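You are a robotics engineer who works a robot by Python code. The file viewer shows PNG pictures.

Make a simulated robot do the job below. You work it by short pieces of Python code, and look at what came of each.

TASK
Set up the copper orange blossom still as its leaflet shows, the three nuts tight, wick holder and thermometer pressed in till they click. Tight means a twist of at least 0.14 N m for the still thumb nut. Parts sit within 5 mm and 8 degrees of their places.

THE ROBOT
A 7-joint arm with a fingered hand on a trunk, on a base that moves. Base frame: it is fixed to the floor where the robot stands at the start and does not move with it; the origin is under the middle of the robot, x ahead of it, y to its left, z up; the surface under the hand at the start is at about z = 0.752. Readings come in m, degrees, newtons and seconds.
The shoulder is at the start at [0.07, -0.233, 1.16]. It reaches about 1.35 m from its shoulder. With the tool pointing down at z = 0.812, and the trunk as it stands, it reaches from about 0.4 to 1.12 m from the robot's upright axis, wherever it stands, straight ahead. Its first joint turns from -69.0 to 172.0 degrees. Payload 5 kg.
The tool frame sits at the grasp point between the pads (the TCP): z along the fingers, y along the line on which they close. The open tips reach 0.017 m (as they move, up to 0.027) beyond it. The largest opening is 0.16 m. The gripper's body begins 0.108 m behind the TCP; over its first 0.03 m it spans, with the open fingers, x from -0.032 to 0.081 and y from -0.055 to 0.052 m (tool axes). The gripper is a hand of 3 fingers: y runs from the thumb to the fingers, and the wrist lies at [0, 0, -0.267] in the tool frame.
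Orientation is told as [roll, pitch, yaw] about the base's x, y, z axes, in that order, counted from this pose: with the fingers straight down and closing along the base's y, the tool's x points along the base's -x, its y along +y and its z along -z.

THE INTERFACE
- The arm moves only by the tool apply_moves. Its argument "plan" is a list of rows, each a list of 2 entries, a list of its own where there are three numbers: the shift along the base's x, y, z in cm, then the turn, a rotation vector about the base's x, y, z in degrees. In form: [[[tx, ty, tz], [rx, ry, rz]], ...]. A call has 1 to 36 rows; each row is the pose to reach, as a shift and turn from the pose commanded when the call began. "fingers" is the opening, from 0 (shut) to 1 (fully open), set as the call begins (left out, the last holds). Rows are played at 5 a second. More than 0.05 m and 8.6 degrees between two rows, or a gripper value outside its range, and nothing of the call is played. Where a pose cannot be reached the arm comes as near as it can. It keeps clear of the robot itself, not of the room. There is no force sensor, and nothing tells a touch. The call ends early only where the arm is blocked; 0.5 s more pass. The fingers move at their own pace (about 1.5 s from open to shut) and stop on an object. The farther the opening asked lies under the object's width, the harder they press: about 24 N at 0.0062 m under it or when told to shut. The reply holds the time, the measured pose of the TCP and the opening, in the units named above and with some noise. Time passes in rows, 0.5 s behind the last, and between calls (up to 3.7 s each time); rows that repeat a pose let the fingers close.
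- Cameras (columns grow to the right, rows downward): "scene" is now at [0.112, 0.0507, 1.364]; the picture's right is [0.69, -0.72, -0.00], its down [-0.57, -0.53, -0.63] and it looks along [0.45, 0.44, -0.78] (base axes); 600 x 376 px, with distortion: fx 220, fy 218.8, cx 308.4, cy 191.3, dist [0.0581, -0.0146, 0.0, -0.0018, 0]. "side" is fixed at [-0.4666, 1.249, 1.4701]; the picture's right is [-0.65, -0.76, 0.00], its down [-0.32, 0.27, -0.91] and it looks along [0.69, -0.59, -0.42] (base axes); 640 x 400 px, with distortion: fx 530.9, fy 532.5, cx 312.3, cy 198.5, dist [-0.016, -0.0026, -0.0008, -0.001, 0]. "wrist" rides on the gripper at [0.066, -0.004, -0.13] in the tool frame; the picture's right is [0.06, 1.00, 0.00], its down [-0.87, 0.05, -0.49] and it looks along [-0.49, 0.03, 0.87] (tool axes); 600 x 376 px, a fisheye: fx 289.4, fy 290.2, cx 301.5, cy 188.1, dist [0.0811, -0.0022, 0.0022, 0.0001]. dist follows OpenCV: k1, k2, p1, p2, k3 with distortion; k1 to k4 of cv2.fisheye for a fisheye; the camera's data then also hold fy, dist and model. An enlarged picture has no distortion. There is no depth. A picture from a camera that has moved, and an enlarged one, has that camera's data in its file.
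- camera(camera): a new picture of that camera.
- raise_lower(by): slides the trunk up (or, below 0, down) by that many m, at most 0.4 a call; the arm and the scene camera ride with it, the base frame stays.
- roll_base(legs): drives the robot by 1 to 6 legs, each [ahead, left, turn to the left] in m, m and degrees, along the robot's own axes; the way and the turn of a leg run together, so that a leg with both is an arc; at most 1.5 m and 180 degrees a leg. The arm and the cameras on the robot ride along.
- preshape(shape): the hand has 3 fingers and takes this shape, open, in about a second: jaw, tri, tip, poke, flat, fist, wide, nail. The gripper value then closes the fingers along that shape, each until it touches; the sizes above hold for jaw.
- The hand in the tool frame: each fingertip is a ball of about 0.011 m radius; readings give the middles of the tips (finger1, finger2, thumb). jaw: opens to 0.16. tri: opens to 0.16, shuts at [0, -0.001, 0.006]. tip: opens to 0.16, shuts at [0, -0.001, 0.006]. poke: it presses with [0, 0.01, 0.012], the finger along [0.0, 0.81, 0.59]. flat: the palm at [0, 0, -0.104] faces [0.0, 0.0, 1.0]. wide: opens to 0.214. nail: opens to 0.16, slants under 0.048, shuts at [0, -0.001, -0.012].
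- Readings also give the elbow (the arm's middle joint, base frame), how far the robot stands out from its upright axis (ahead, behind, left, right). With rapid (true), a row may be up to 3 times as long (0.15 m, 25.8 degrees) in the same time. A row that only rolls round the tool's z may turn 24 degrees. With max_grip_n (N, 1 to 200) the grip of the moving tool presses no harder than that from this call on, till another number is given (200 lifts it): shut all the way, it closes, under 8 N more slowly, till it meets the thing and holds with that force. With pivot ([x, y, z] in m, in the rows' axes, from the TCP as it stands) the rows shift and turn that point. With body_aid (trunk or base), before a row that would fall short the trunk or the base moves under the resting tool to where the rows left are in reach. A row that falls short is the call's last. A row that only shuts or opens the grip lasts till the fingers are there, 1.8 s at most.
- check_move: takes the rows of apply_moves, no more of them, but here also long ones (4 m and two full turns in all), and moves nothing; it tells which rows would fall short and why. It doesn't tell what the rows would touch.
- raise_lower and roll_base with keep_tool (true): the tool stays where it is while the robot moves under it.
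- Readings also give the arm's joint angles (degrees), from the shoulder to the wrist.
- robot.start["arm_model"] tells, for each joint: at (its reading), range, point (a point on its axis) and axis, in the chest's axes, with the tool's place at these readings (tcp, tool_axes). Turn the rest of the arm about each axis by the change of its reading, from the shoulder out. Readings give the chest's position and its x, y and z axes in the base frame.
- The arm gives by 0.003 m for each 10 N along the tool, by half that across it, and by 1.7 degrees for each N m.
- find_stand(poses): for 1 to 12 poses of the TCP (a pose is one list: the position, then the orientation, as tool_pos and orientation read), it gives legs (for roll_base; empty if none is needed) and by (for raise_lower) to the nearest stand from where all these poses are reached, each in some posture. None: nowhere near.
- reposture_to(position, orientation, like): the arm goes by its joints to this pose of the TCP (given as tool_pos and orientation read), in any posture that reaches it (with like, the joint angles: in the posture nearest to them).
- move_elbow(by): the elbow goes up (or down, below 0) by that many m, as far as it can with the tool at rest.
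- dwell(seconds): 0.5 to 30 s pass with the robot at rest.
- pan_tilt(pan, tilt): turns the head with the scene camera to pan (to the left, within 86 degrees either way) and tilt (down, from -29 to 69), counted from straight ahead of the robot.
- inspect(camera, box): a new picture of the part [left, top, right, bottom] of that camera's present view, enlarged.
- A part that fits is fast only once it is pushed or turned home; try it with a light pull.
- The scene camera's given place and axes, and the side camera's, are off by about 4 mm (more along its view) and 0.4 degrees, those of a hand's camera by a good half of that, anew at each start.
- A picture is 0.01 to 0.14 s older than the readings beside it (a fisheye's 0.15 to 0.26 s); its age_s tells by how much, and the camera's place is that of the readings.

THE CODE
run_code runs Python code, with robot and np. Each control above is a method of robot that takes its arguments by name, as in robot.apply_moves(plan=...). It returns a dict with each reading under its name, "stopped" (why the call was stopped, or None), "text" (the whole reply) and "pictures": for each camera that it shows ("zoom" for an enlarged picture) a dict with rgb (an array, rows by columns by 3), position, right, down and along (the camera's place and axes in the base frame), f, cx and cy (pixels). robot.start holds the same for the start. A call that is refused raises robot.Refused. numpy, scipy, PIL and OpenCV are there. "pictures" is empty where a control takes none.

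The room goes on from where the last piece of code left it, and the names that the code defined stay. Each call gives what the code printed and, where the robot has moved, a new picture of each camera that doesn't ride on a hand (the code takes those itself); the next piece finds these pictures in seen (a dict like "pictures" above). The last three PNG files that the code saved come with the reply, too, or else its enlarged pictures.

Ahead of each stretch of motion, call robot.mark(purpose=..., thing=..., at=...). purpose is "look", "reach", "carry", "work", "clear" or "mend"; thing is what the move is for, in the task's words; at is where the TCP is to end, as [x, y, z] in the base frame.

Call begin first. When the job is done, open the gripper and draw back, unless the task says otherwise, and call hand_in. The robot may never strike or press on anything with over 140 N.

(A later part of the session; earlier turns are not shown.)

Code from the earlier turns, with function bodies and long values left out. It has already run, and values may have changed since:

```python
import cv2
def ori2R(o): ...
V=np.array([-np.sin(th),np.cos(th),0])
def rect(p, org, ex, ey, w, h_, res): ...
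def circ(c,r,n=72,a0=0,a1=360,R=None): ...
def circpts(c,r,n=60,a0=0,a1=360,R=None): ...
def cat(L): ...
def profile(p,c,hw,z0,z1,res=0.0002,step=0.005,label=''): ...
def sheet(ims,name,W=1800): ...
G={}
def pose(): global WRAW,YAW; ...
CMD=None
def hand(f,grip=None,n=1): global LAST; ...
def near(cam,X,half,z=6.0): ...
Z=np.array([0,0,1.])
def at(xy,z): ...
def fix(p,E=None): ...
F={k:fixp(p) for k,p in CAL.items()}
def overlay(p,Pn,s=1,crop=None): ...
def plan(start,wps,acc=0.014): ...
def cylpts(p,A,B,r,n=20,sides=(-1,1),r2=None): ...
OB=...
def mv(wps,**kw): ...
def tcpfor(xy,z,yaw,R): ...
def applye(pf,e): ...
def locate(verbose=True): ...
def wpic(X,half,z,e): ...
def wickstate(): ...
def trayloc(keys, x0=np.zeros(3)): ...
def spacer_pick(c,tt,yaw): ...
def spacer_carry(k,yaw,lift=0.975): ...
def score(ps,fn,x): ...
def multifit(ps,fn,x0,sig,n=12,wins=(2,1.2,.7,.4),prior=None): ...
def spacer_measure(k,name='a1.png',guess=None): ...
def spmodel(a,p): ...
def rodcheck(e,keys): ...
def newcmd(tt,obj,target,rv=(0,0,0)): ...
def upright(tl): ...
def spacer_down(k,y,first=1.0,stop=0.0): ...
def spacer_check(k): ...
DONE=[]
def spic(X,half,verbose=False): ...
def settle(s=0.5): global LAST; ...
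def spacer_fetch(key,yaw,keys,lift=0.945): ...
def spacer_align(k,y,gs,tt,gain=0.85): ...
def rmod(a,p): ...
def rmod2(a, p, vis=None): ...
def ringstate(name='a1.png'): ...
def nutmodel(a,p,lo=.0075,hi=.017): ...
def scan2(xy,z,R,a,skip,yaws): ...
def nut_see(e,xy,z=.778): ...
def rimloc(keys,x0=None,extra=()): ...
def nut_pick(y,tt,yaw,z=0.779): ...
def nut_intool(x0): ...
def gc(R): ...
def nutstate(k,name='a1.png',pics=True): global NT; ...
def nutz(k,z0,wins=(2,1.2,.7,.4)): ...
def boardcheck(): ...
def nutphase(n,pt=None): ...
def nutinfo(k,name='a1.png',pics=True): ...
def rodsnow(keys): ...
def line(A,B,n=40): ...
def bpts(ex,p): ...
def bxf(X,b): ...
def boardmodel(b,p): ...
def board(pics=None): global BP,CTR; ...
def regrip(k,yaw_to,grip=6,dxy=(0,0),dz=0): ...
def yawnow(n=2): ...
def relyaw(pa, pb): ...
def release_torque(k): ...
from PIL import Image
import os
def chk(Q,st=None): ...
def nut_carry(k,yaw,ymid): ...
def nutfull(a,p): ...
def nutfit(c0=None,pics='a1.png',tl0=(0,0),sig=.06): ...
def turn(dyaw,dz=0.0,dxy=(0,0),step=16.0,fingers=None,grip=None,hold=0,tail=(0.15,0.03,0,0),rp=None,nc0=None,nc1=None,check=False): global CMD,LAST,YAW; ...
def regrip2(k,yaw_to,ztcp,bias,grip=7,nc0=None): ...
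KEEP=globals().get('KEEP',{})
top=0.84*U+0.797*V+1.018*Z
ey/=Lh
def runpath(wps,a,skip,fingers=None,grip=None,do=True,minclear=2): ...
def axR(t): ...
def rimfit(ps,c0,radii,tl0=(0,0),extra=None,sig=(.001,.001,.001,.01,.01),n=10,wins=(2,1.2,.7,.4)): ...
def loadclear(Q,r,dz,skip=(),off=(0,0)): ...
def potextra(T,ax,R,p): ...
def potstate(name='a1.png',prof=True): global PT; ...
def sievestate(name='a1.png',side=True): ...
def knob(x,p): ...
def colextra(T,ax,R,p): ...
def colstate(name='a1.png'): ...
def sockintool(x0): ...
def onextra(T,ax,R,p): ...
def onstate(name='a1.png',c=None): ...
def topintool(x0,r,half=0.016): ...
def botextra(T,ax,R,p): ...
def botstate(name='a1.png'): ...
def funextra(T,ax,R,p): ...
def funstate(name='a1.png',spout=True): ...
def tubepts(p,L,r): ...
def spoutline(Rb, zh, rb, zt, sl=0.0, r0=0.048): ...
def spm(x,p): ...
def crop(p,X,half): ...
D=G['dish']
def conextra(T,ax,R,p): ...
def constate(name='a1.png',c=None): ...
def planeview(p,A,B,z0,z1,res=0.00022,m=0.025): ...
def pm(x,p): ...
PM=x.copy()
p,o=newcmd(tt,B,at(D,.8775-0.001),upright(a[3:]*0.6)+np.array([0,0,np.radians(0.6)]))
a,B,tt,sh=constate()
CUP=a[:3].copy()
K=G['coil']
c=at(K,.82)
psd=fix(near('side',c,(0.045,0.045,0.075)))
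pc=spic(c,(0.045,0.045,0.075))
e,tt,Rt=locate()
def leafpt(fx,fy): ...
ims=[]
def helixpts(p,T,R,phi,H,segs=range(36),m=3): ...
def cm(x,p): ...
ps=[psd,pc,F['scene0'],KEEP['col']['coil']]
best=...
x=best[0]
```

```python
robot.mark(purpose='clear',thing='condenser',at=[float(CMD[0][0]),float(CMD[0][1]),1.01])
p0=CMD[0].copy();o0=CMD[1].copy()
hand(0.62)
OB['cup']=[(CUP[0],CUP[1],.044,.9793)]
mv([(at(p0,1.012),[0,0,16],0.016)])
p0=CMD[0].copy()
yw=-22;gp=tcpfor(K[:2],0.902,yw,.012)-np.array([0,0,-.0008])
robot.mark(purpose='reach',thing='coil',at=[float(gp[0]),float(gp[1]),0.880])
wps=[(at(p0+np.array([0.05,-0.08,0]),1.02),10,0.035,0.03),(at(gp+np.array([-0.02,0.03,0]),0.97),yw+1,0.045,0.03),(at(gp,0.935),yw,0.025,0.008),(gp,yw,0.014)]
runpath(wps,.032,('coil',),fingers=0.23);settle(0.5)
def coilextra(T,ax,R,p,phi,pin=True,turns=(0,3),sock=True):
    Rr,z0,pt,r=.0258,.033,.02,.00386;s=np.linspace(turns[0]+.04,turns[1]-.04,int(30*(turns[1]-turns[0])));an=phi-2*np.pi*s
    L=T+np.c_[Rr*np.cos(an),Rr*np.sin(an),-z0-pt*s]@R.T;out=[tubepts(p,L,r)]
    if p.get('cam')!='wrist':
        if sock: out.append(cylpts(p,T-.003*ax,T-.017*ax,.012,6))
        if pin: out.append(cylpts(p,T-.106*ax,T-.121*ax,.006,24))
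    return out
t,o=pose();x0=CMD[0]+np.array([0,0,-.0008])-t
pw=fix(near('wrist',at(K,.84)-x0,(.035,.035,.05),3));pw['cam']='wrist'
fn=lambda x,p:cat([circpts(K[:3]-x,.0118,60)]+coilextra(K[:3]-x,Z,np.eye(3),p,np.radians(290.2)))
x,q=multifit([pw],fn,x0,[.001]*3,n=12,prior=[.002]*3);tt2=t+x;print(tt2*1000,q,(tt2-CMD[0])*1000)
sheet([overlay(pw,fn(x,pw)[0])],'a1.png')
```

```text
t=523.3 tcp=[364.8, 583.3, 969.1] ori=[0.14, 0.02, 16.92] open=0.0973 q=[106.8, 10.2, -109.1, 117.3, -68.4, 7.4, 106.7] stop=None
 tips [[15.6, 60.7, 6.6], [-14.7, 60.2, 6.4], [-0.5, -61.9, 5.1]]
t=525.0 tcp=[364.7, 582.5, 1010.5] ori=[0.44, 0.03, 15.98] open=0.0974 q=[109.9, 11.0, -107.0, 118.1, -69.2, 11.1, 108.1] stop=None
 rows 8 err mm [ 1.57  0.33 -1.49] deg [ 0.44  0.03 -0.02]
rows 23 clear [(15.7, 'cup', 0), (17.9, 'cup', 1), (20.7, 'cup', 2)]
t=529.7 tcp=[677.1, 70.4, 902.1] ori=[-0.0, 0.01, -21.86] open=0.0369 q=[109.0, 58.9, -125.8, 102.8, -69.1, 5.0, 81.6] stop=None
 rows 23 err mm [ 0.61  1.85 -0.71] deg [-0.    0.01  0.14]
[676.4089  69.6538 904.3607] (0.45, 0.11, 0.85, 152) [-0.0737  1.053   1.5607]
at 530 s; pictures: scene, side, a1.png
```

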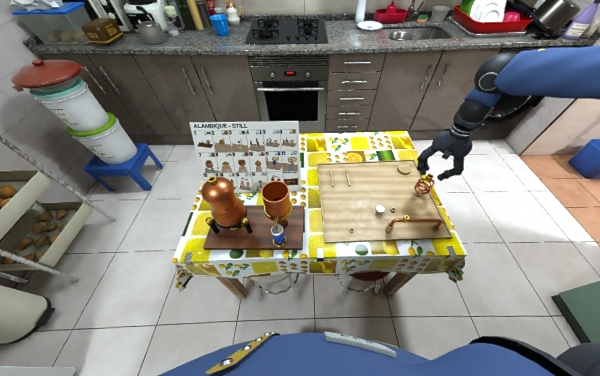

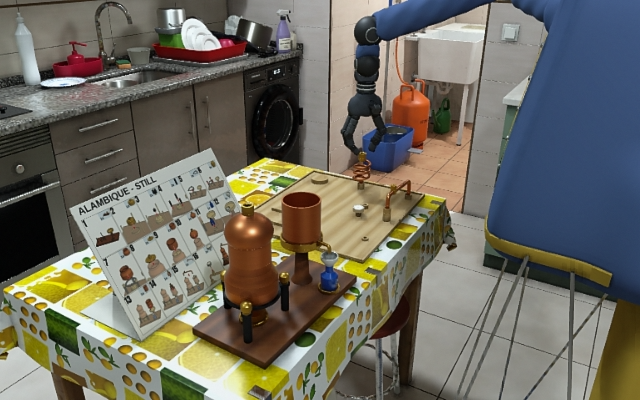

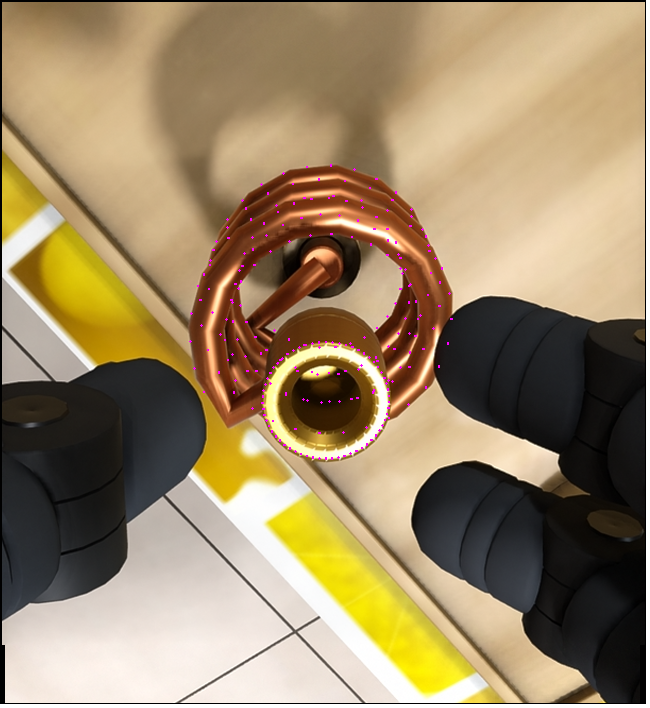

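```python
e2,tt2,Rt2=trayloc([])
pw=wpic(K[:3],0.016,5,e2)
x,q=multifit([pw],lambda x,p:circpts(at(x,K[2]),.0118,60),K[:2],[.001,.001]);print(x*1000,q,(x-K[:2])*1000,'in tool',Rt2.T@(at(x,K[2])-tt2)*1000)
e3,tt3,Rt3,ims=rimloc(['thermo'],extra=[np.r_[K[:3],.0118]])
sheet([overlay(pw,circ(at(x,K[2]),.0118,60))]+ims,'a1.png')
```

```text
located [676.64  69.01 903.21] [ -0.08   0.1  -21.8 ] (29, 27, 0.12) sd [0.23 0.23 0.49] bias [0.16 0.41 0.41] vs read [-0.35 -1.45  1.03]
[677.4832  70.7087] (0.71, 0.117, 0.89, 54) [-0.2371 -0.8223] in tool [-0.1859  1.9168 18.9383]
rimloc [674.2   70.19 908.81] (0.44, 0.038, 0.99, 78) bias [-2.28  1.59  6.01]
at 530 s; pictures: a1.png
```

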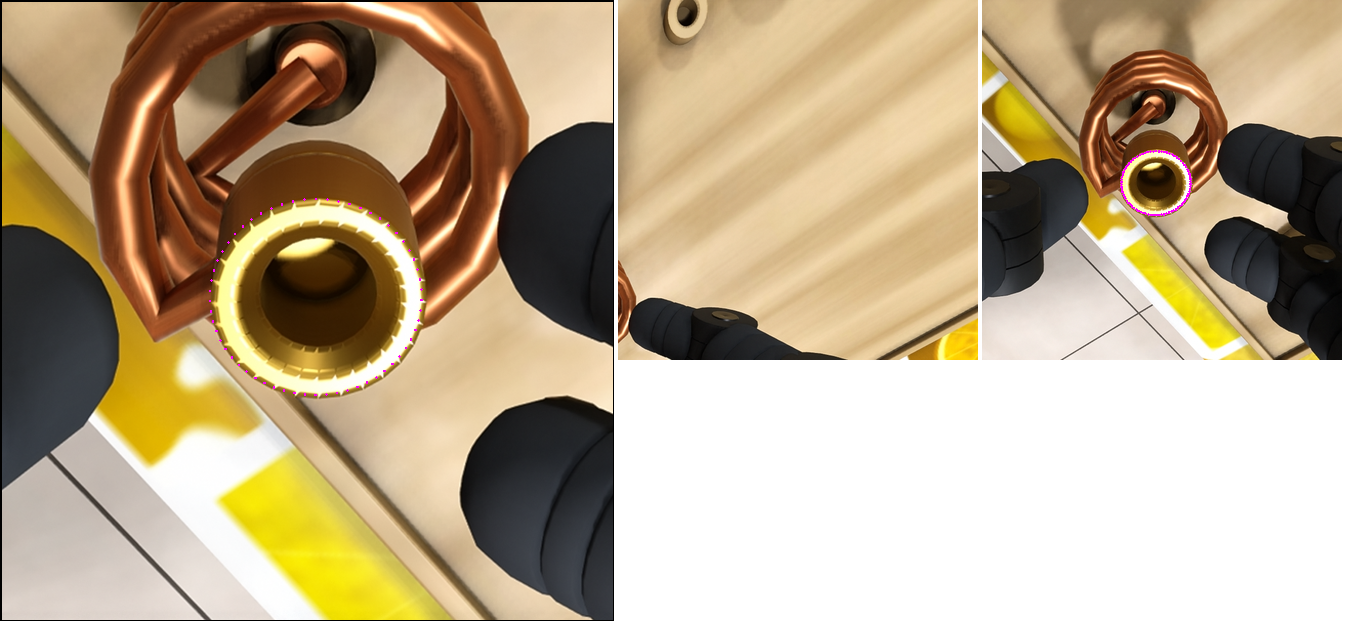

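```python
d=Rt2@(np.array([-.00019,.00192,.01894])-np.array([0,.0029,-.0043]))
p=CMD[0]+d;mv([(at(p,0.892),yw,0.008,0.003),(p,yw,0.007)])
hand(0,grip=12)
LT=topintool(np.array([0,.0029,-.0043]),.0118)
OB.pop('coil',None)
p0=CMD[0].copy();y0=CMD[1][2];yw=y0-3.5
tp=at(CUP,CUP[2]+.008+.125)-ori2R([0,0,yw])@LT-np.array([.0003,-.0005,-.0005])
robot.mark(purpose='carry',thing='coil',at=[float(tp[0]),float(tp[1]),1.003])
dd=(tp-p0)[:2];dd/=np.linalg.norm(dd)
wps=[(at(p0,0.92),y0,0.009,0.01),(at(p0[:2]+0.04*dd,1.02),y0,0.03,0.05),(at(p0[:2]+0.36*dd,1.135),yw+1,0.04,0.07),(at(tp,1.135),yw,0.035,0.018),(tp,yw,0.010)]
Q=plan(CMD,wps,0.009);print(len(Q),loadclear(Q,.031,.122));chk(Q)
```

```text
t=531.9 tcp=[678.0, 69.0, 879.4] ori=[-0.02, 0.03, -21.78] open=0.0369 q=[106.9, 58.8, -125.8, 102.2, -67.5, 3.8, 81.2] stop=None
 rows 8 err mm [ 1.73  1.4  -0.19] deg [-0.02  0.03  0.22]
t=533.4 tcp=[678.0, 68.9, 878.9] ori=[-0.02, 0.04, -21.78] open=0.0129 q=[106.9, 58.8, -125.8, 102.2, -67.5, 3.8, 81.2] stop=None
 tips [[14.9, 15.8, 6.3], [-15.7, 16.9, 5.8], [0.0, -16.9, 3.9]]
top in tool [0.1776 2.6865] (0.77, 0.091, 0.94, 54)
30 [(7.1, 'cup', 27), (95.2, 'dish', 27), (102.0, 'still', 24), (120.6, 'rests', 0), (122.5, 'pipe', 10)]
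30 every row is in reach
at 533 s; pictures: scene, side, 3690_zoom.png
```

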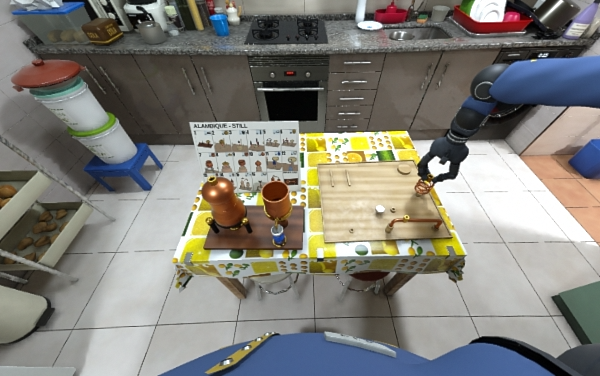

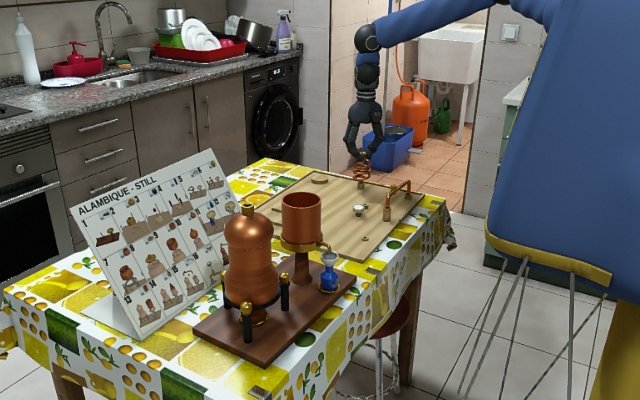

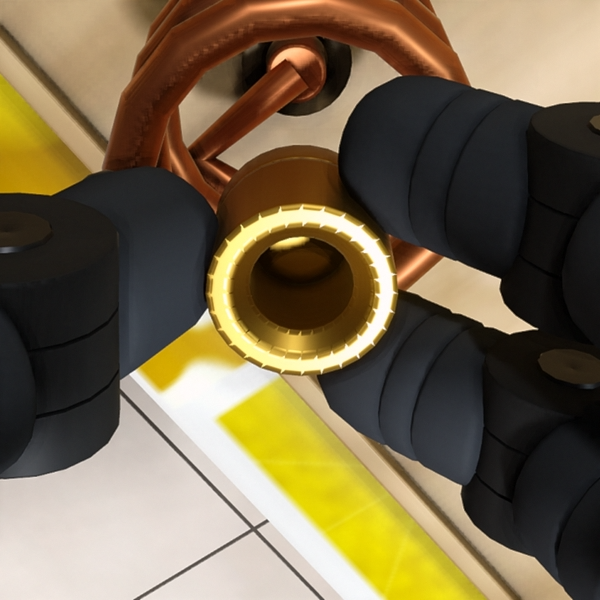

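```python
mv(wps,acc=0.009);settle(0.6)
def coilstate(name='a1.png',pin=True,turns=(0,3),tl0=(0,0),sig=.03,phi=286.7):
    e,tt,Rt=locate();c=tt+Rt@LT
    ps=[wpic(c-.04*Z,(0.035,.035,.05),3,e),fix(near('side',c-.065*Z,(.05,.05,.085))),spic(c-.065*Z,(.05,.05,.085))];ps[0]['cam']='wrist'
    ex=lambda T,ax,R,p:coilextra(T,ax,R,p,np.radians(phi),pin,turns if p.get('cam')!='wrist' else (0,3))
    a,im_=rimfit(ps,c,[.0118],tl0=tl0,extra=ex,sig=(.0006,.0006,.0006,sig,sig),n=20);print('in tool',Rt.T@(a[:3]-tt)*1000)
    ax,R=axR(a[3:]);B=a[:3]-.123*ax;print('tip',B*1000,(B[:2]-CUP[:2])*1000,'axis in tool',np.degrees(Rt.T@ax)[:2])
    z1=c[2]+.012
    sheet([im_[0],profile(ps[1],CUP,0.05,0.955,z1,res=0.0002),profile(ps[2],CUP,0.05,0.93,z1+.005,res=0.00022)],name,W=2200);return a,B,tt,Rt,ps
a,B,tt,Rt,ps=coilstate()
```

```text
t=539.6 tcp=[363.6, 580.9, 1107.5] ori=[-0.05, 0.1, -25.33] open=0.0122 q=[120.2, 11.9, -106.1, 118.5, -67.4, 21.5, 150.0] stop=None
 rows 30 err mm [ 1.79  1.37 -0.93] deg [-0.05  0.1   0.17]
located [ 362.27  577.65 1108.09] [ -0.16   0.19 -25.31] (127, 101, 0.12) sd [0.1  0.11 0.09] bias [ 0.42 -1.89 -0.33] vs read [-1.38 -3.25  0.49]
rim [ 363.64  581.82 1114.03] tilt [0.35 1.25] (0.46, 0.153, 0.72, 701)
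in tool [ 0.5627  4.3386 -5.9545]
tip [362.8873 579.1373 991.0632] [-0.2591 -2.4059] axis in tool [0.409  1.1201]
at 540 s; pictures: scene, side, a1.png
```

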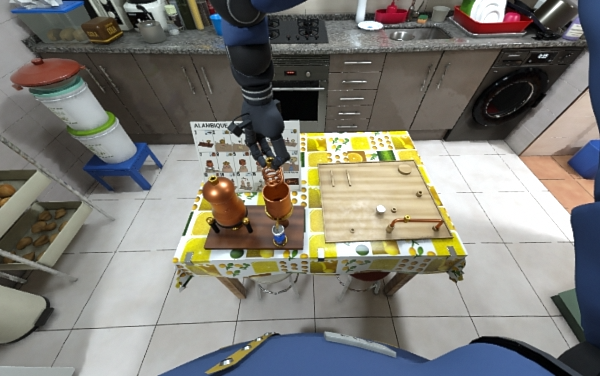

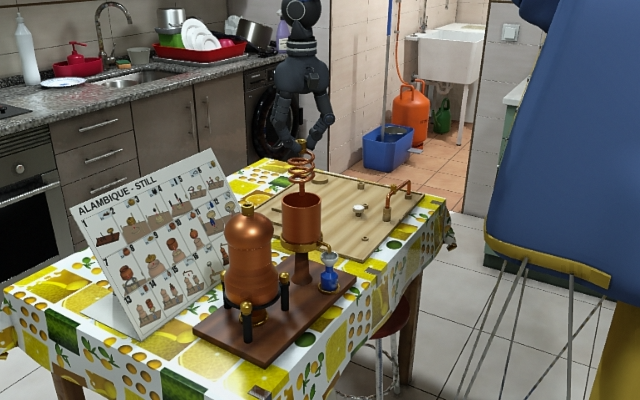

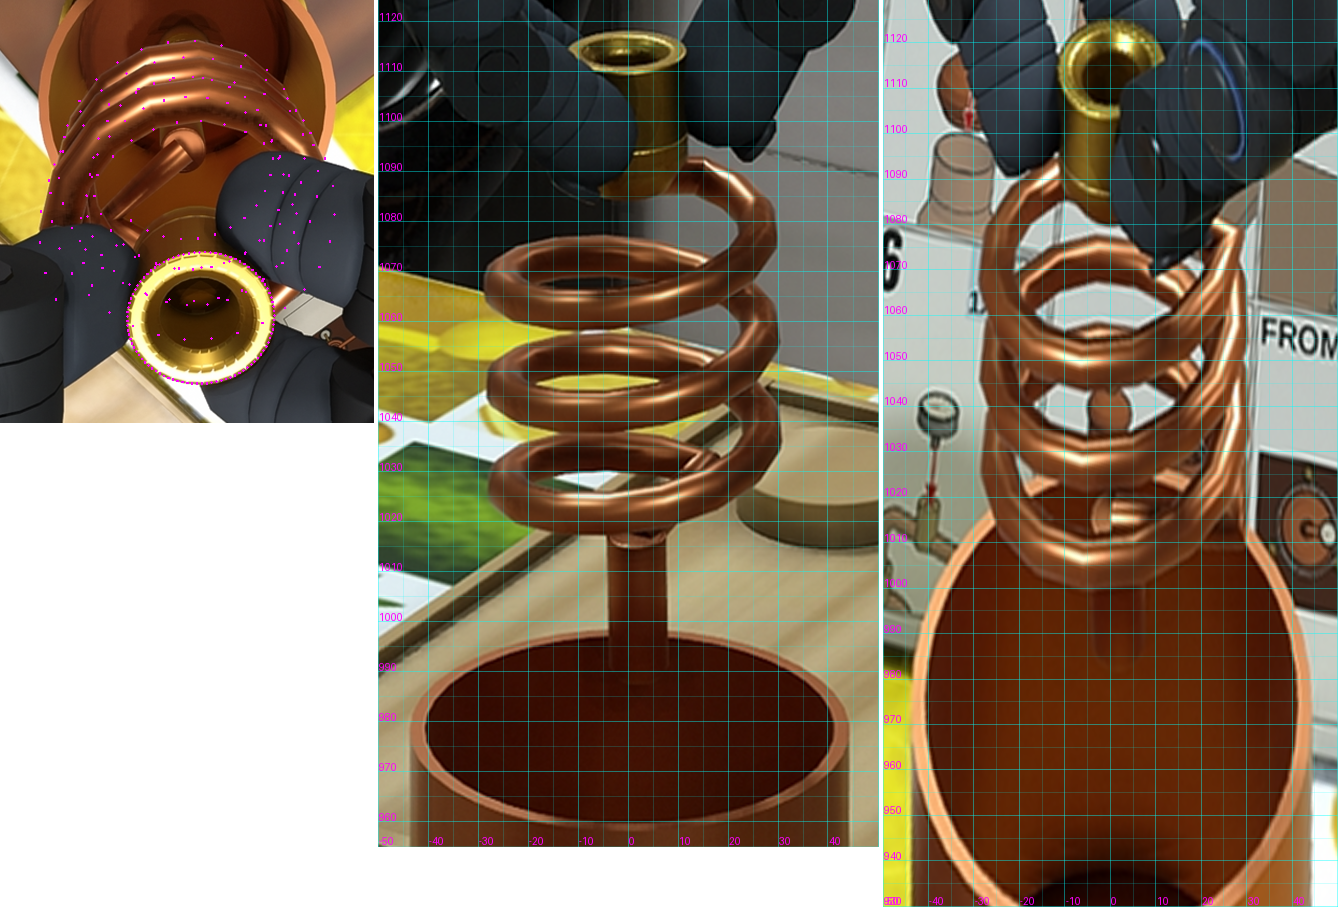

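```python
LT=Rt.T@(a[:3]-tt);LAX=Rt.T@axR(a[3:])[0]
B=a[:3]-.125*axR(a[3:])[0]
p,o=newcmd(tt,B,at(CUP,.908),upright(a[3:]))
mv([(p+0.068*Z,o,0.008,0.002),(p+0.012*Z,o,0.016,0.002),(p,o,0.006)]);settle(0.5)
def coil2(name='a1.png'):
    e,tt,Rt=locate();c=tt+Rt@LT;ax0=Rt@LAX;ax0=ax0/ax0[2]
    ps=[wpic(c-.05*Z,(0.03,.03,.06),4,e),fix(near('side',c-.03*Z,(.05,.05,.05))),spic(c-.03*Z,(.05,.05,.05))];ps[0]['cam']='wrist'
    def ex(T,ax,R,p):
        L=coilextra(T,ax,R,p,np.radians(286.7),False,{'side':(0,max(.3,min(3,(T[2]-.033-.975)/.02))),'scene':(0,2)}.get(p.get('cam'),(0,3)))
        if p.get('cam')=='wrist': L.append(circpts(T-.0955*ax,.006,40,R=R))
        return L
    a,im_=rimfit(ps,c,[.0118],tl0=ax0[:2],extra=ex,sig=(.0005,.0005,.0005,.006,.006),n=12);print('in tool',Rt.T@(a[:3]-tt)*1000)
    ax,R=axR(a[3:]);B=a[:3]-.125*ax;print('tip',B*1000,(B[:2]-CUP[:2])*1000,'axis in tool',np.degrees(Rt.T@ax)[:2],'rigid tip',(c-.125*Rt@LAX-CUP)[:2]*1000)
    im=overlay(ps[0],np.vstack([circ(at(CUP,.9045),.0104,50),circ(a[:3]-.0955*ax,.006,30)]),2.5,crop=200)
    sheet([im,profile(ps[1],CUP,0.05,0.955,c[2]+.012,res=0.0002),profile(ps[2],CUP,0.05,0.91,c[2]+.017,res=0.00022)],name,W=2200);return a,B,tt,Rt,ps
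a,B,tt,Rt,ps=coil2()
```

```text
t=542.8 tcp=[363.6, 581.5, 1027.8] ori=[1.14, 0.31, -25.33] open=0.0122 q=[114.6, 10.9, -109.9, 119.6, -64.5, 12.8, 150.9] stop=None
 rows 12 err mm [2.16 2.14 0.48] deg [-0.14  0.09  0.17]
located [ 362.49  578.31 1027.64] [  1.12   0.35 -25.32] (206, 172, 0.17) sd [0.03 0.06 0.04] bias [ 1.1  -1.09  0.36] vs read [-1.06 -3.12 -0.12]
rim [ 363.84  581.67 1033.33] tilt [ 0.81 -0.94] (0.41, 0.149, 0.73, 486)
in tool [ 0.2499  3.7239 -5.6162]
tip [362.0734 583.7177 908.3616] [-1.073   2.1745] axis in tool [-0.7875  0.6207] rigid tip [0.7996 0.7556]
at 543 s; pictures: scene, side, a1.png
```

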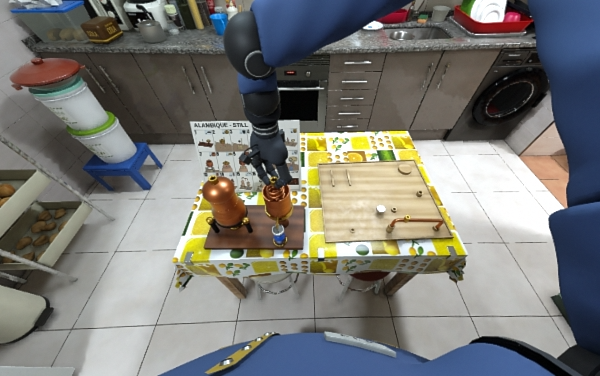

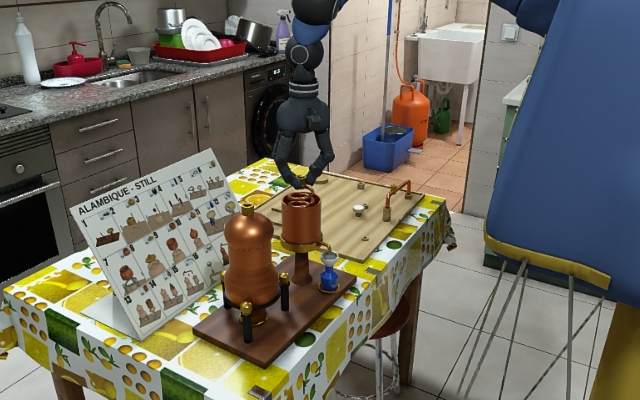

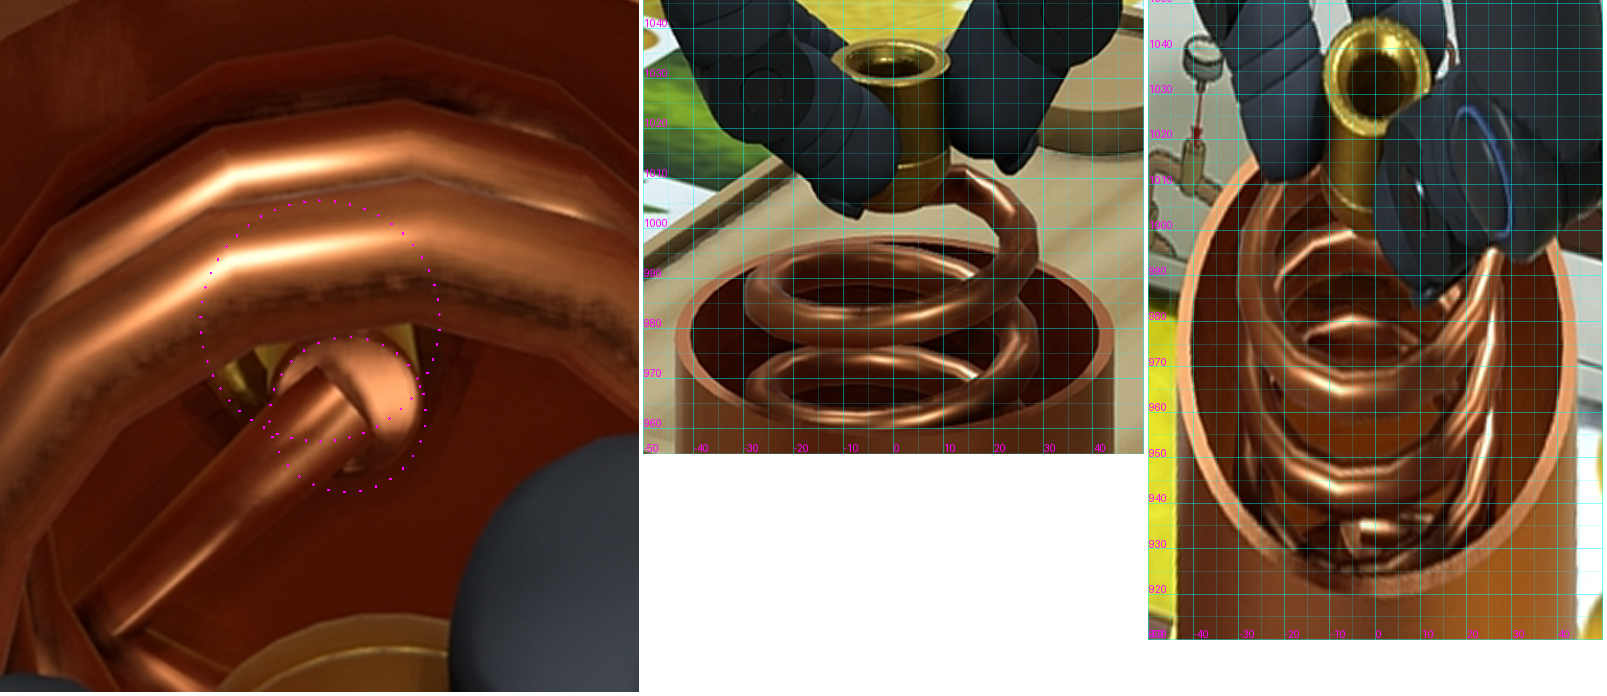

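```python
import glob
fs=sorted(glob.glob('pics/*'),key=os.path.getmtime);print(len(fs),fs[-5:])
import json
z=[f for f in fs if 'zoom' in f];print(z[-3:])
im=Image.open(z[-1]);print(im.info.keys(),str(im.info)[:600])
```

```text
7208 ['pics/3685_wrist.json', 'pics/2407_scene.json', 'pics/899_wrist.json', 'pics/2499_wrist.json', 'pics/123_zoom.png']
['pics/2916_zoom.json', 'pics/564_zoom.json', 'pics/123_zoom.png']
dict_keys([]) {}
at 543 s; pictures: none, as the robot has not moved
```

```python
ids=sorted(int(os.path.basename(f).split('_')[0]) for f in glob.glob('pics/*_zoom.json'))
for i in ids[-44:]:
    j=json.load(open(f'pics/{i}_zoom.json'));print(i,np.round(j['position'],3),round(j['f']),round(j['cx']),round(j['cy']))
print(j.keys())
```

```text
3634 [-0.467  1.249  1.47 ] 3166 351 -99
3636 [-0.025  0.35   1.535] 1316 503 151
3637 [-0.025  0.35   1.535] 1319 503 109
3640 [-0.467  1.249  1.47 ] 3166 24 357
3642 [-0.025  0.35   1.535] 1321 -392 223
3645 [0.303 0.56  1.101] 391 556 492
3646 [0.303 0.56  1.101] 395 48 493
3647 [0.303 0.56  1.101] 419 556 198
3648 [0.303 0.56  1.101] 423 49 198
3650 [0.303 0.56  1.101] 1685 499 103
3651 [0.303 0.56  1.101] 1648 499 -144
3653 [0.303 0.56  1.101] 1338 -487 85
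3654 [0.303 0.56  1.101] 1295 -474 -68
3656 [0.303 0.56  1.101] 1691 177 76
3657 [0.303 0.56  1.101] 1654 176 -170
3667 [0.615 0.091 1.032] 806 290 462
3668 [0.615 0.091 1.032] 817 290 406
3672 [0.615 0.091 1.032] 391 556 492
3673 [0.615 0.091 1.032] 395 48 493
3674 [0.615 0.091 1.032] 419 556 198
3675 [0.615 0.091 1.032] 423 49 198
3677 [0.615 0.091 1.032] 1412 289 447
3678 [0.615 0.091 1.032] 1412 289 441
3681 [0.615 0.091 1.032] 603 -67 636
3683 [0.615 0.091 1.032] 818 277 396
3690 [0.616 0.089 1.009] 1126 275 343
3698 [0.303 0.605 1.238] 391 556 492
3699 [0.303 0.605 1.238] 395 48 493
3700 [0.303 0.605 1.238] 419 556 198
3701 [0.303 0.605 1.238] 423 49 198
3703 [0.303 0.605 1.238] 808 317 455
3704 [0.303 0.605 1.238] 830 317 314
3706 [-0.467  1.249  1.47 ] 3170 385 440
3707 [-0.467  1.249  1.47 ] 3166 385 282
3709 [-0.025  0.35   1.535] 1317 524 291
3710 [-0.025  0.35   1.535] 1317 524 283
3717 [0.302 0.603 1.158] 391 556 492
3718 [0.302 0.603 1.158] 395 48 493
3719 [0.302 0.603 1.158] 419 556 198
3720 [0.302 0.603 1.158] 423 49 198
3722 [0.302 0.603 1.158] 1095 301 551
3723 [0.302 0.603 1.158] 1129 301 278
3725 [-0.467  1.249  1.47 ] 3166 390 248
3727 [-0.025  0.35   1.534] 1317 508 225
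dict_keys(['position', 'right', 'down', 'along', 'f', 'cx', 'cy', 'age_s'])
at 543 s; pictures: none, as the robot has not moved
```

```python
def loadp(i,kind='zoom'):
    j=json.load(open(f'pics/{i}_{kind}.json'));j={k:(np.array(v) if isinstance(v,list) else v) for k,v in j.items()};j['rgb']=np.array(Image.open(f'pics/{i}_{kind}.png').convert('RGB'));return j
def camview(p,x0,y0,x1,y1,f=2400):
    s=f/p['f'];M=np.array([[s,0,-x0*f-s*p['cx']],[0,s,-y0*f-s*p['cy']]]);return cv2.warpAffine(p['rgb'],M,(int((x1-x0)*f),int((y1-y0)*f)),flags=cv2.INTER_CUBIC)
A_=camview(loadp(3703),-.2,-.42,.17,.12);B_=camview(loadp(3722),-.2,-.42,.17,.12);B2=camview(loadp(3723),-.2,-.42,.17,.12);B_=np.maximum(B_,B2*(B_.sum(2,keepdims=True)==0))
g=lambda I:cv2.cvtColor(I,cv2.COLOR_RGB2GRAY)
sheet([Image.fromarray(A_),Image.fromarray(B_),Image.fromarray(np.dstack([g(A_),g(B_),g(B_)]))],'a1.png',W=2800)
```

```text
at 543 s; pictures: none, as the robot has not moved
```

View /workdir/runs/start0/a1.png

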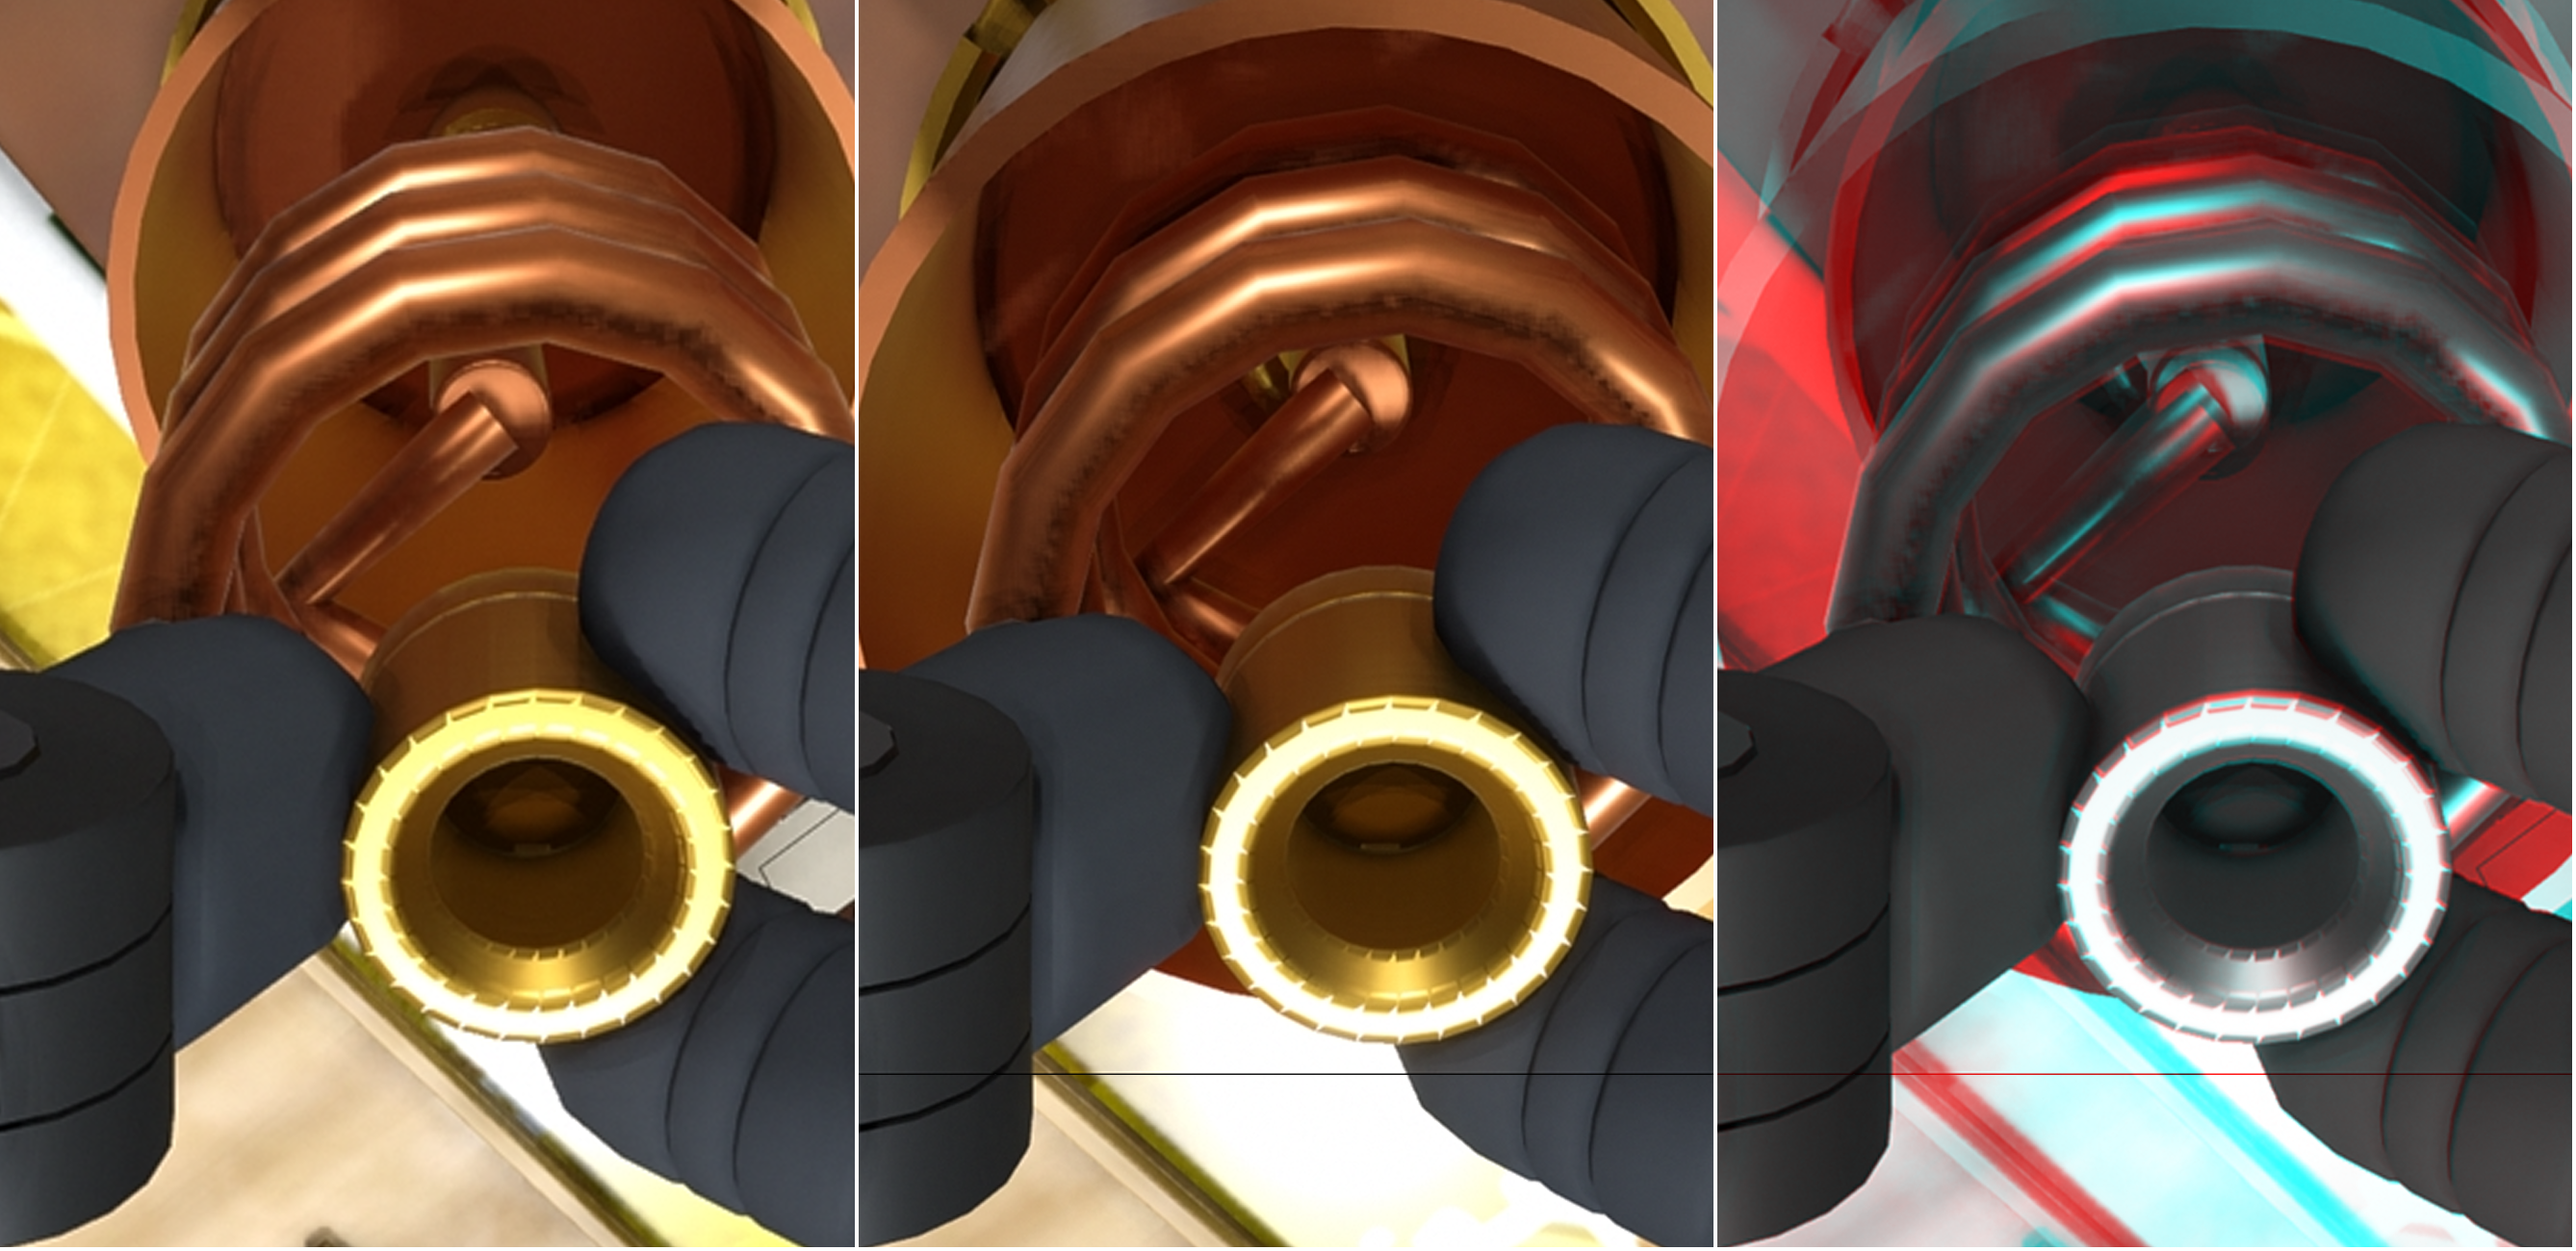

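```python
LT=Rt.T@(a[:3]-tt);LAX=Rt.T@axR(a[3:])[0]
p=CMD[0]+np.array([.0011,-.0019,0]);o=CMD[1]
mv([(p-0.0005*Z,o,0.002,0.0003),(p-0.009*Z,o,0.003)])
a,B,tt,Rt,ps=coil2()
```

```text
t=545.0 tcp=[364.4, 578.2, 1018.1] ori=[1.12, 0.38, -25.37] open=0.0122 q=[113.8, 10.9, -110.3, 119.6, -64.4, 11.8, 150.8] stop=None
 rows 8 err mm [ 1.87  0.74 -0.21] deg [-0.16  0.16  0.13]
located [ 362.93  576.92 1018.36] [  1.12   0.32 -25.33] (200, 165, 0.17) sd [0.03 0.06 0.04] bias [ 0.44 -0.58  0.07] vs read [-1.43 -1.31  0.28]
rim [ 364.49  580.57 1023.74] tilt [ 0.46 -0.27] (0.38, 0.166, 0.69, 454)
in tool [ 0.1874  4.0678 -5.3038]
tip [363.4735 581.1566 898.7496] [ 0.327  -0.3867] axis in tool [-0.2118  1.0781] rigid tip [-0.586   0.7622]
at 545 s; pictures: scene, side, a1.png
```

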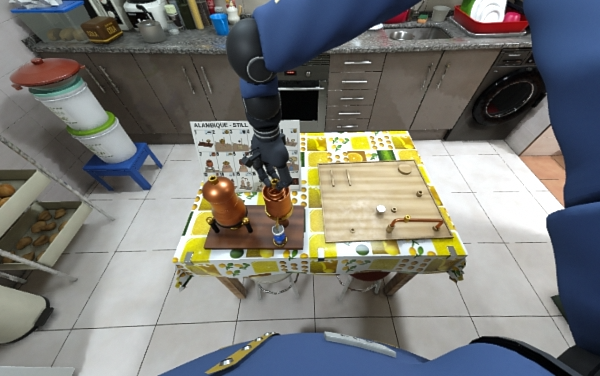

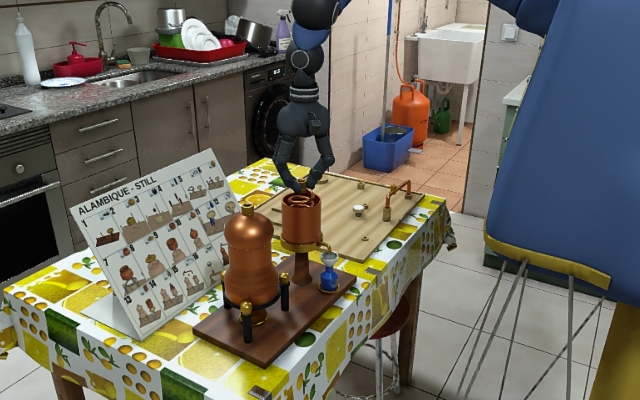

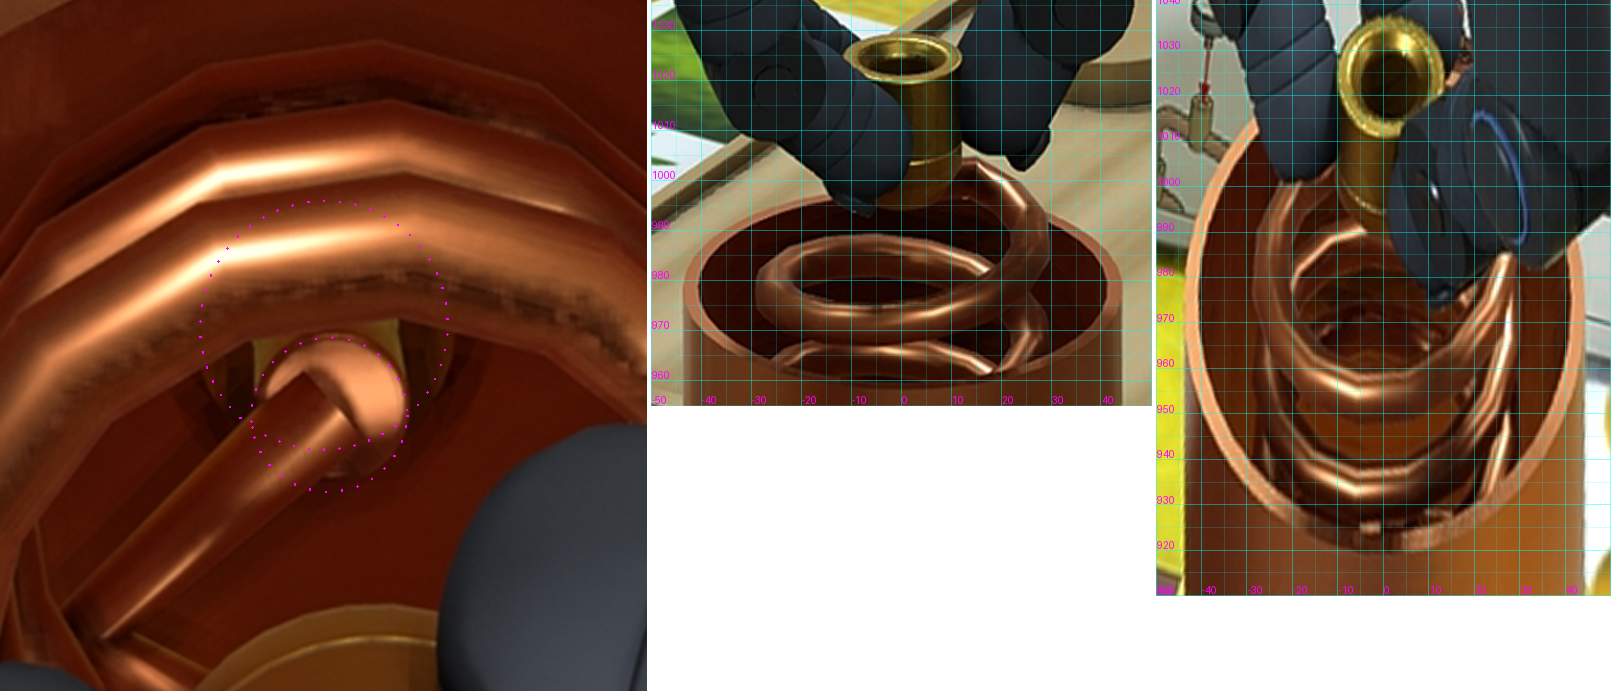

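```python
LT=Rt.T@(a[:3]-tt);LAX=Rt.T@axR(a[3:])[0]
p=CMD[0]+np.array([-.0011,.0008,0]);o=CMD[1]
mv([(p-0.012*Z,o,0.004,0.001),(p-0.0172*Z,o,0.0025)])
a,B,tt,Rt,ps=coil2()
```

```text
t=547.1 tcp=[364.1, 580.5, 1002.3] ori=[1.32, 0.3, -25.37] open=0.0126 q=[112.9, 10.5, -111.3, 119.4, -63.7, 10.5, 150.8] stop=None
 rows 10 err mm [2.74 2.17 1.21] deg [0.05 0.08 0.13]
located [ 362.19  578.34 1002.79] [  1.22   0.36 -25.32] (184, 148, 0.19) sd [0.03 0.06 0.04] bias [0.8  0.04 1.7 ] vs read [-1.94 -2.13  0.49]
rim [ 363.72  582.01 1008.78] tilt [0.37 0.09] (0.37, 0.168, 0.68, 424)
in tool [ 0.2267  4.1035 -5.9011]
tip [362.913  581.8196 883.7783] [-0.2335  0.2764] axis in tool [0.0624 1.4611] rigid tip [-0.3945  1.2517]
at 547 s; pictures: scene, side, a1.png
```

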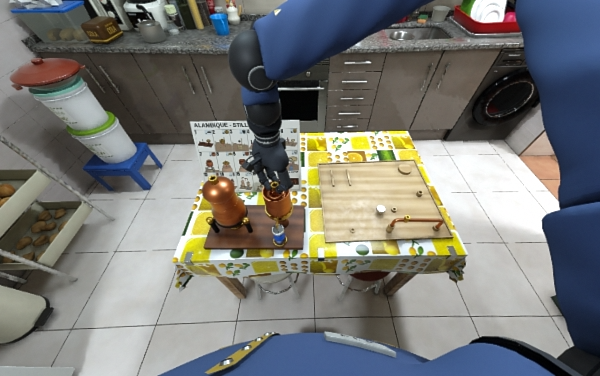

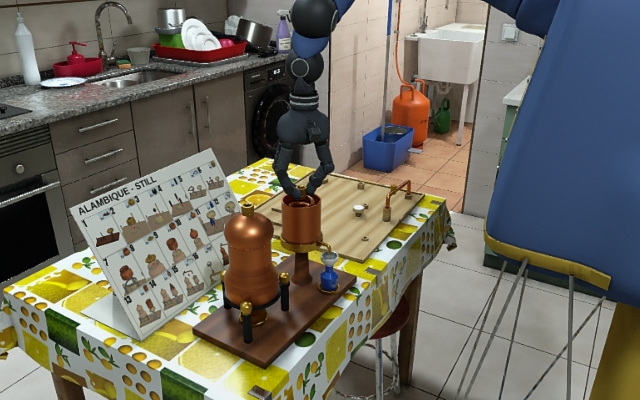

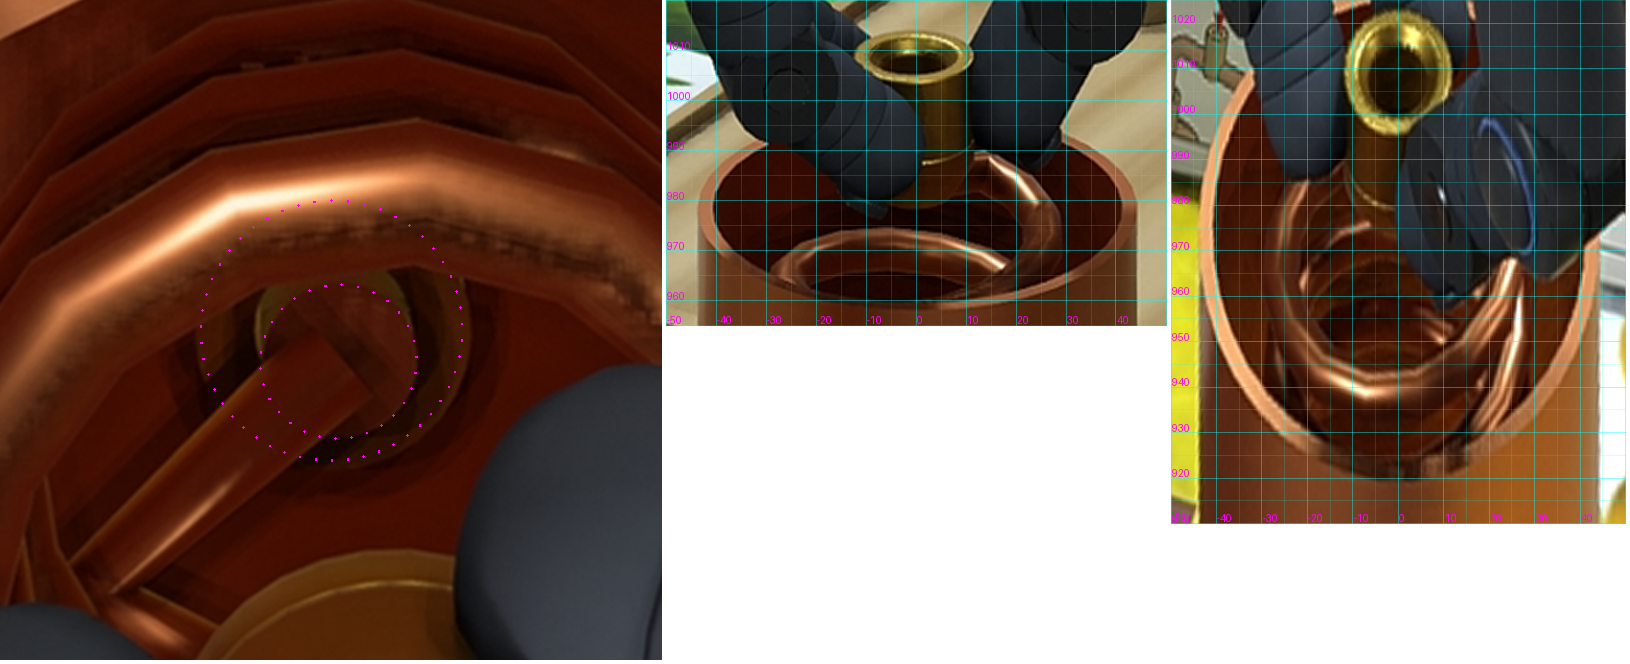

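```python
robot.mark(purpose='clear',thing='coil',at=[float(CMD[0][0]),float(CMD[0][1]),1.04])
p0=CMD[0].copy();o0=CMD[1].copy()
hand(0.20)
OB['cup']=[(CUP[0],CUP[1],.044,.9793),(CUP[0],CUP[1],.012,1.009)]
mv([(at(p0,1.042),o0,0.014)])
def socket(c0,wr=True):
    ps=[fix(near('side',c0,0.03)),spic(c0,0.03)]
    y,q=multifit(ps,lambda x,p:cat([circpts(x,.0118,60),cylpts(p,x-.003*Z,x-.016*Z,.012,8)]),c0,[.0015,.0015,.0005],n=24);print('socket',(y*1000).round(2),q)
    return y,[overlay(p,circ(y,.0118,60),4,crop=120) for p in ps]
CS,ims=socket(at(CUP,1.0088));print((CS-CUP)[:2]*1000)
dP=at(PM[2:4]-PM[:2],0);dP/=np.linalg.norm(dP);SL=(PM[4]-PM[5])/.09;S0=.087
PG=at(PM[:2],PM[4]-(S0-.06)*SL)+S0*dP;yP=np.degrees(np.arctan2(dP[1],dP[0]))+180;oP=np.array([0,-np.degrees(np.arctan(SL)),yP]);PTl=np.array([0,0.0,.0052])
gp=PG-ori2R(oP)@PTl;print(gp,oP)
hp=gp+0.026*Z-np.array([0,0,-.0007]);p0=CMD[0].copy()
robot.mark(purpose='reach',thing='swan-neck pipe',at=[float(v) for v in gp])
wps=[(at(p0+np.array([0.015,-0.07,0]),1.045),[0,-.5,-5],0.035,0.03),(at(hp+np.array([-0.008,0.03,0]),0.94),oP-np.array([0,0,10]),0.045,0.03),(at(hp,0.89),oP,0.025,0.008),(hp,oP,0.014)]
runpath(wps,.027,(),minclear=1);settle(0.5)
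sheet(ims,'a1.png')
```

```text
t=548.3 tcp=[363.5, 580.8, 1001.4] ori=[1.24, 0.38, -25.37] open=0.0333 q=[112.8, 10.5, -111.4, 119.4, -63.7, 10.4, 150.8] stop=None
 tips [[15.4, 27.1, 6.0], [-15.3, 26.3, 6.3], [-0.6, -27.4, 5.7]]
t=550.0 tcp=[361.4, 580.2, 1042.1] ori=[1.18, 0.32, -25.33] open=0.0333 q=[115.6, 11.2, -109.2, 119.9, -64.9, 14.0, 151.1] stop=None
 rows 8 err mm [-0.03  1.85  0.05] deg [-0.09  0.1   0.17]
socket [ 362.94  581.5  1009.19] (0.62, 0.125, 0.81, 129)
[-0.2111 -0.0458]
[0.4929 0.097  0.8356] [  0.      -5.1762 110.129 ]
rows 26 clear [(16.4, 'cup', 1), (17.1, 'cup', 0), (17.6, 'cup', 2)]
t=555.5 tcp=[494.0, 97.3, 860.0] ori=[0.15, -5.22, 109.93] open=0.0333 q=[104.2, 68.6, -123.4, 125.4, -66.6, -4.3, -38.3] stop=None
 rows 26 err mm [ 1.06  0.3  -2.3 ] deg [ 0.15 -0.04 -0.2 ]
at 556 s; pictures: scene, side, a1.png
```

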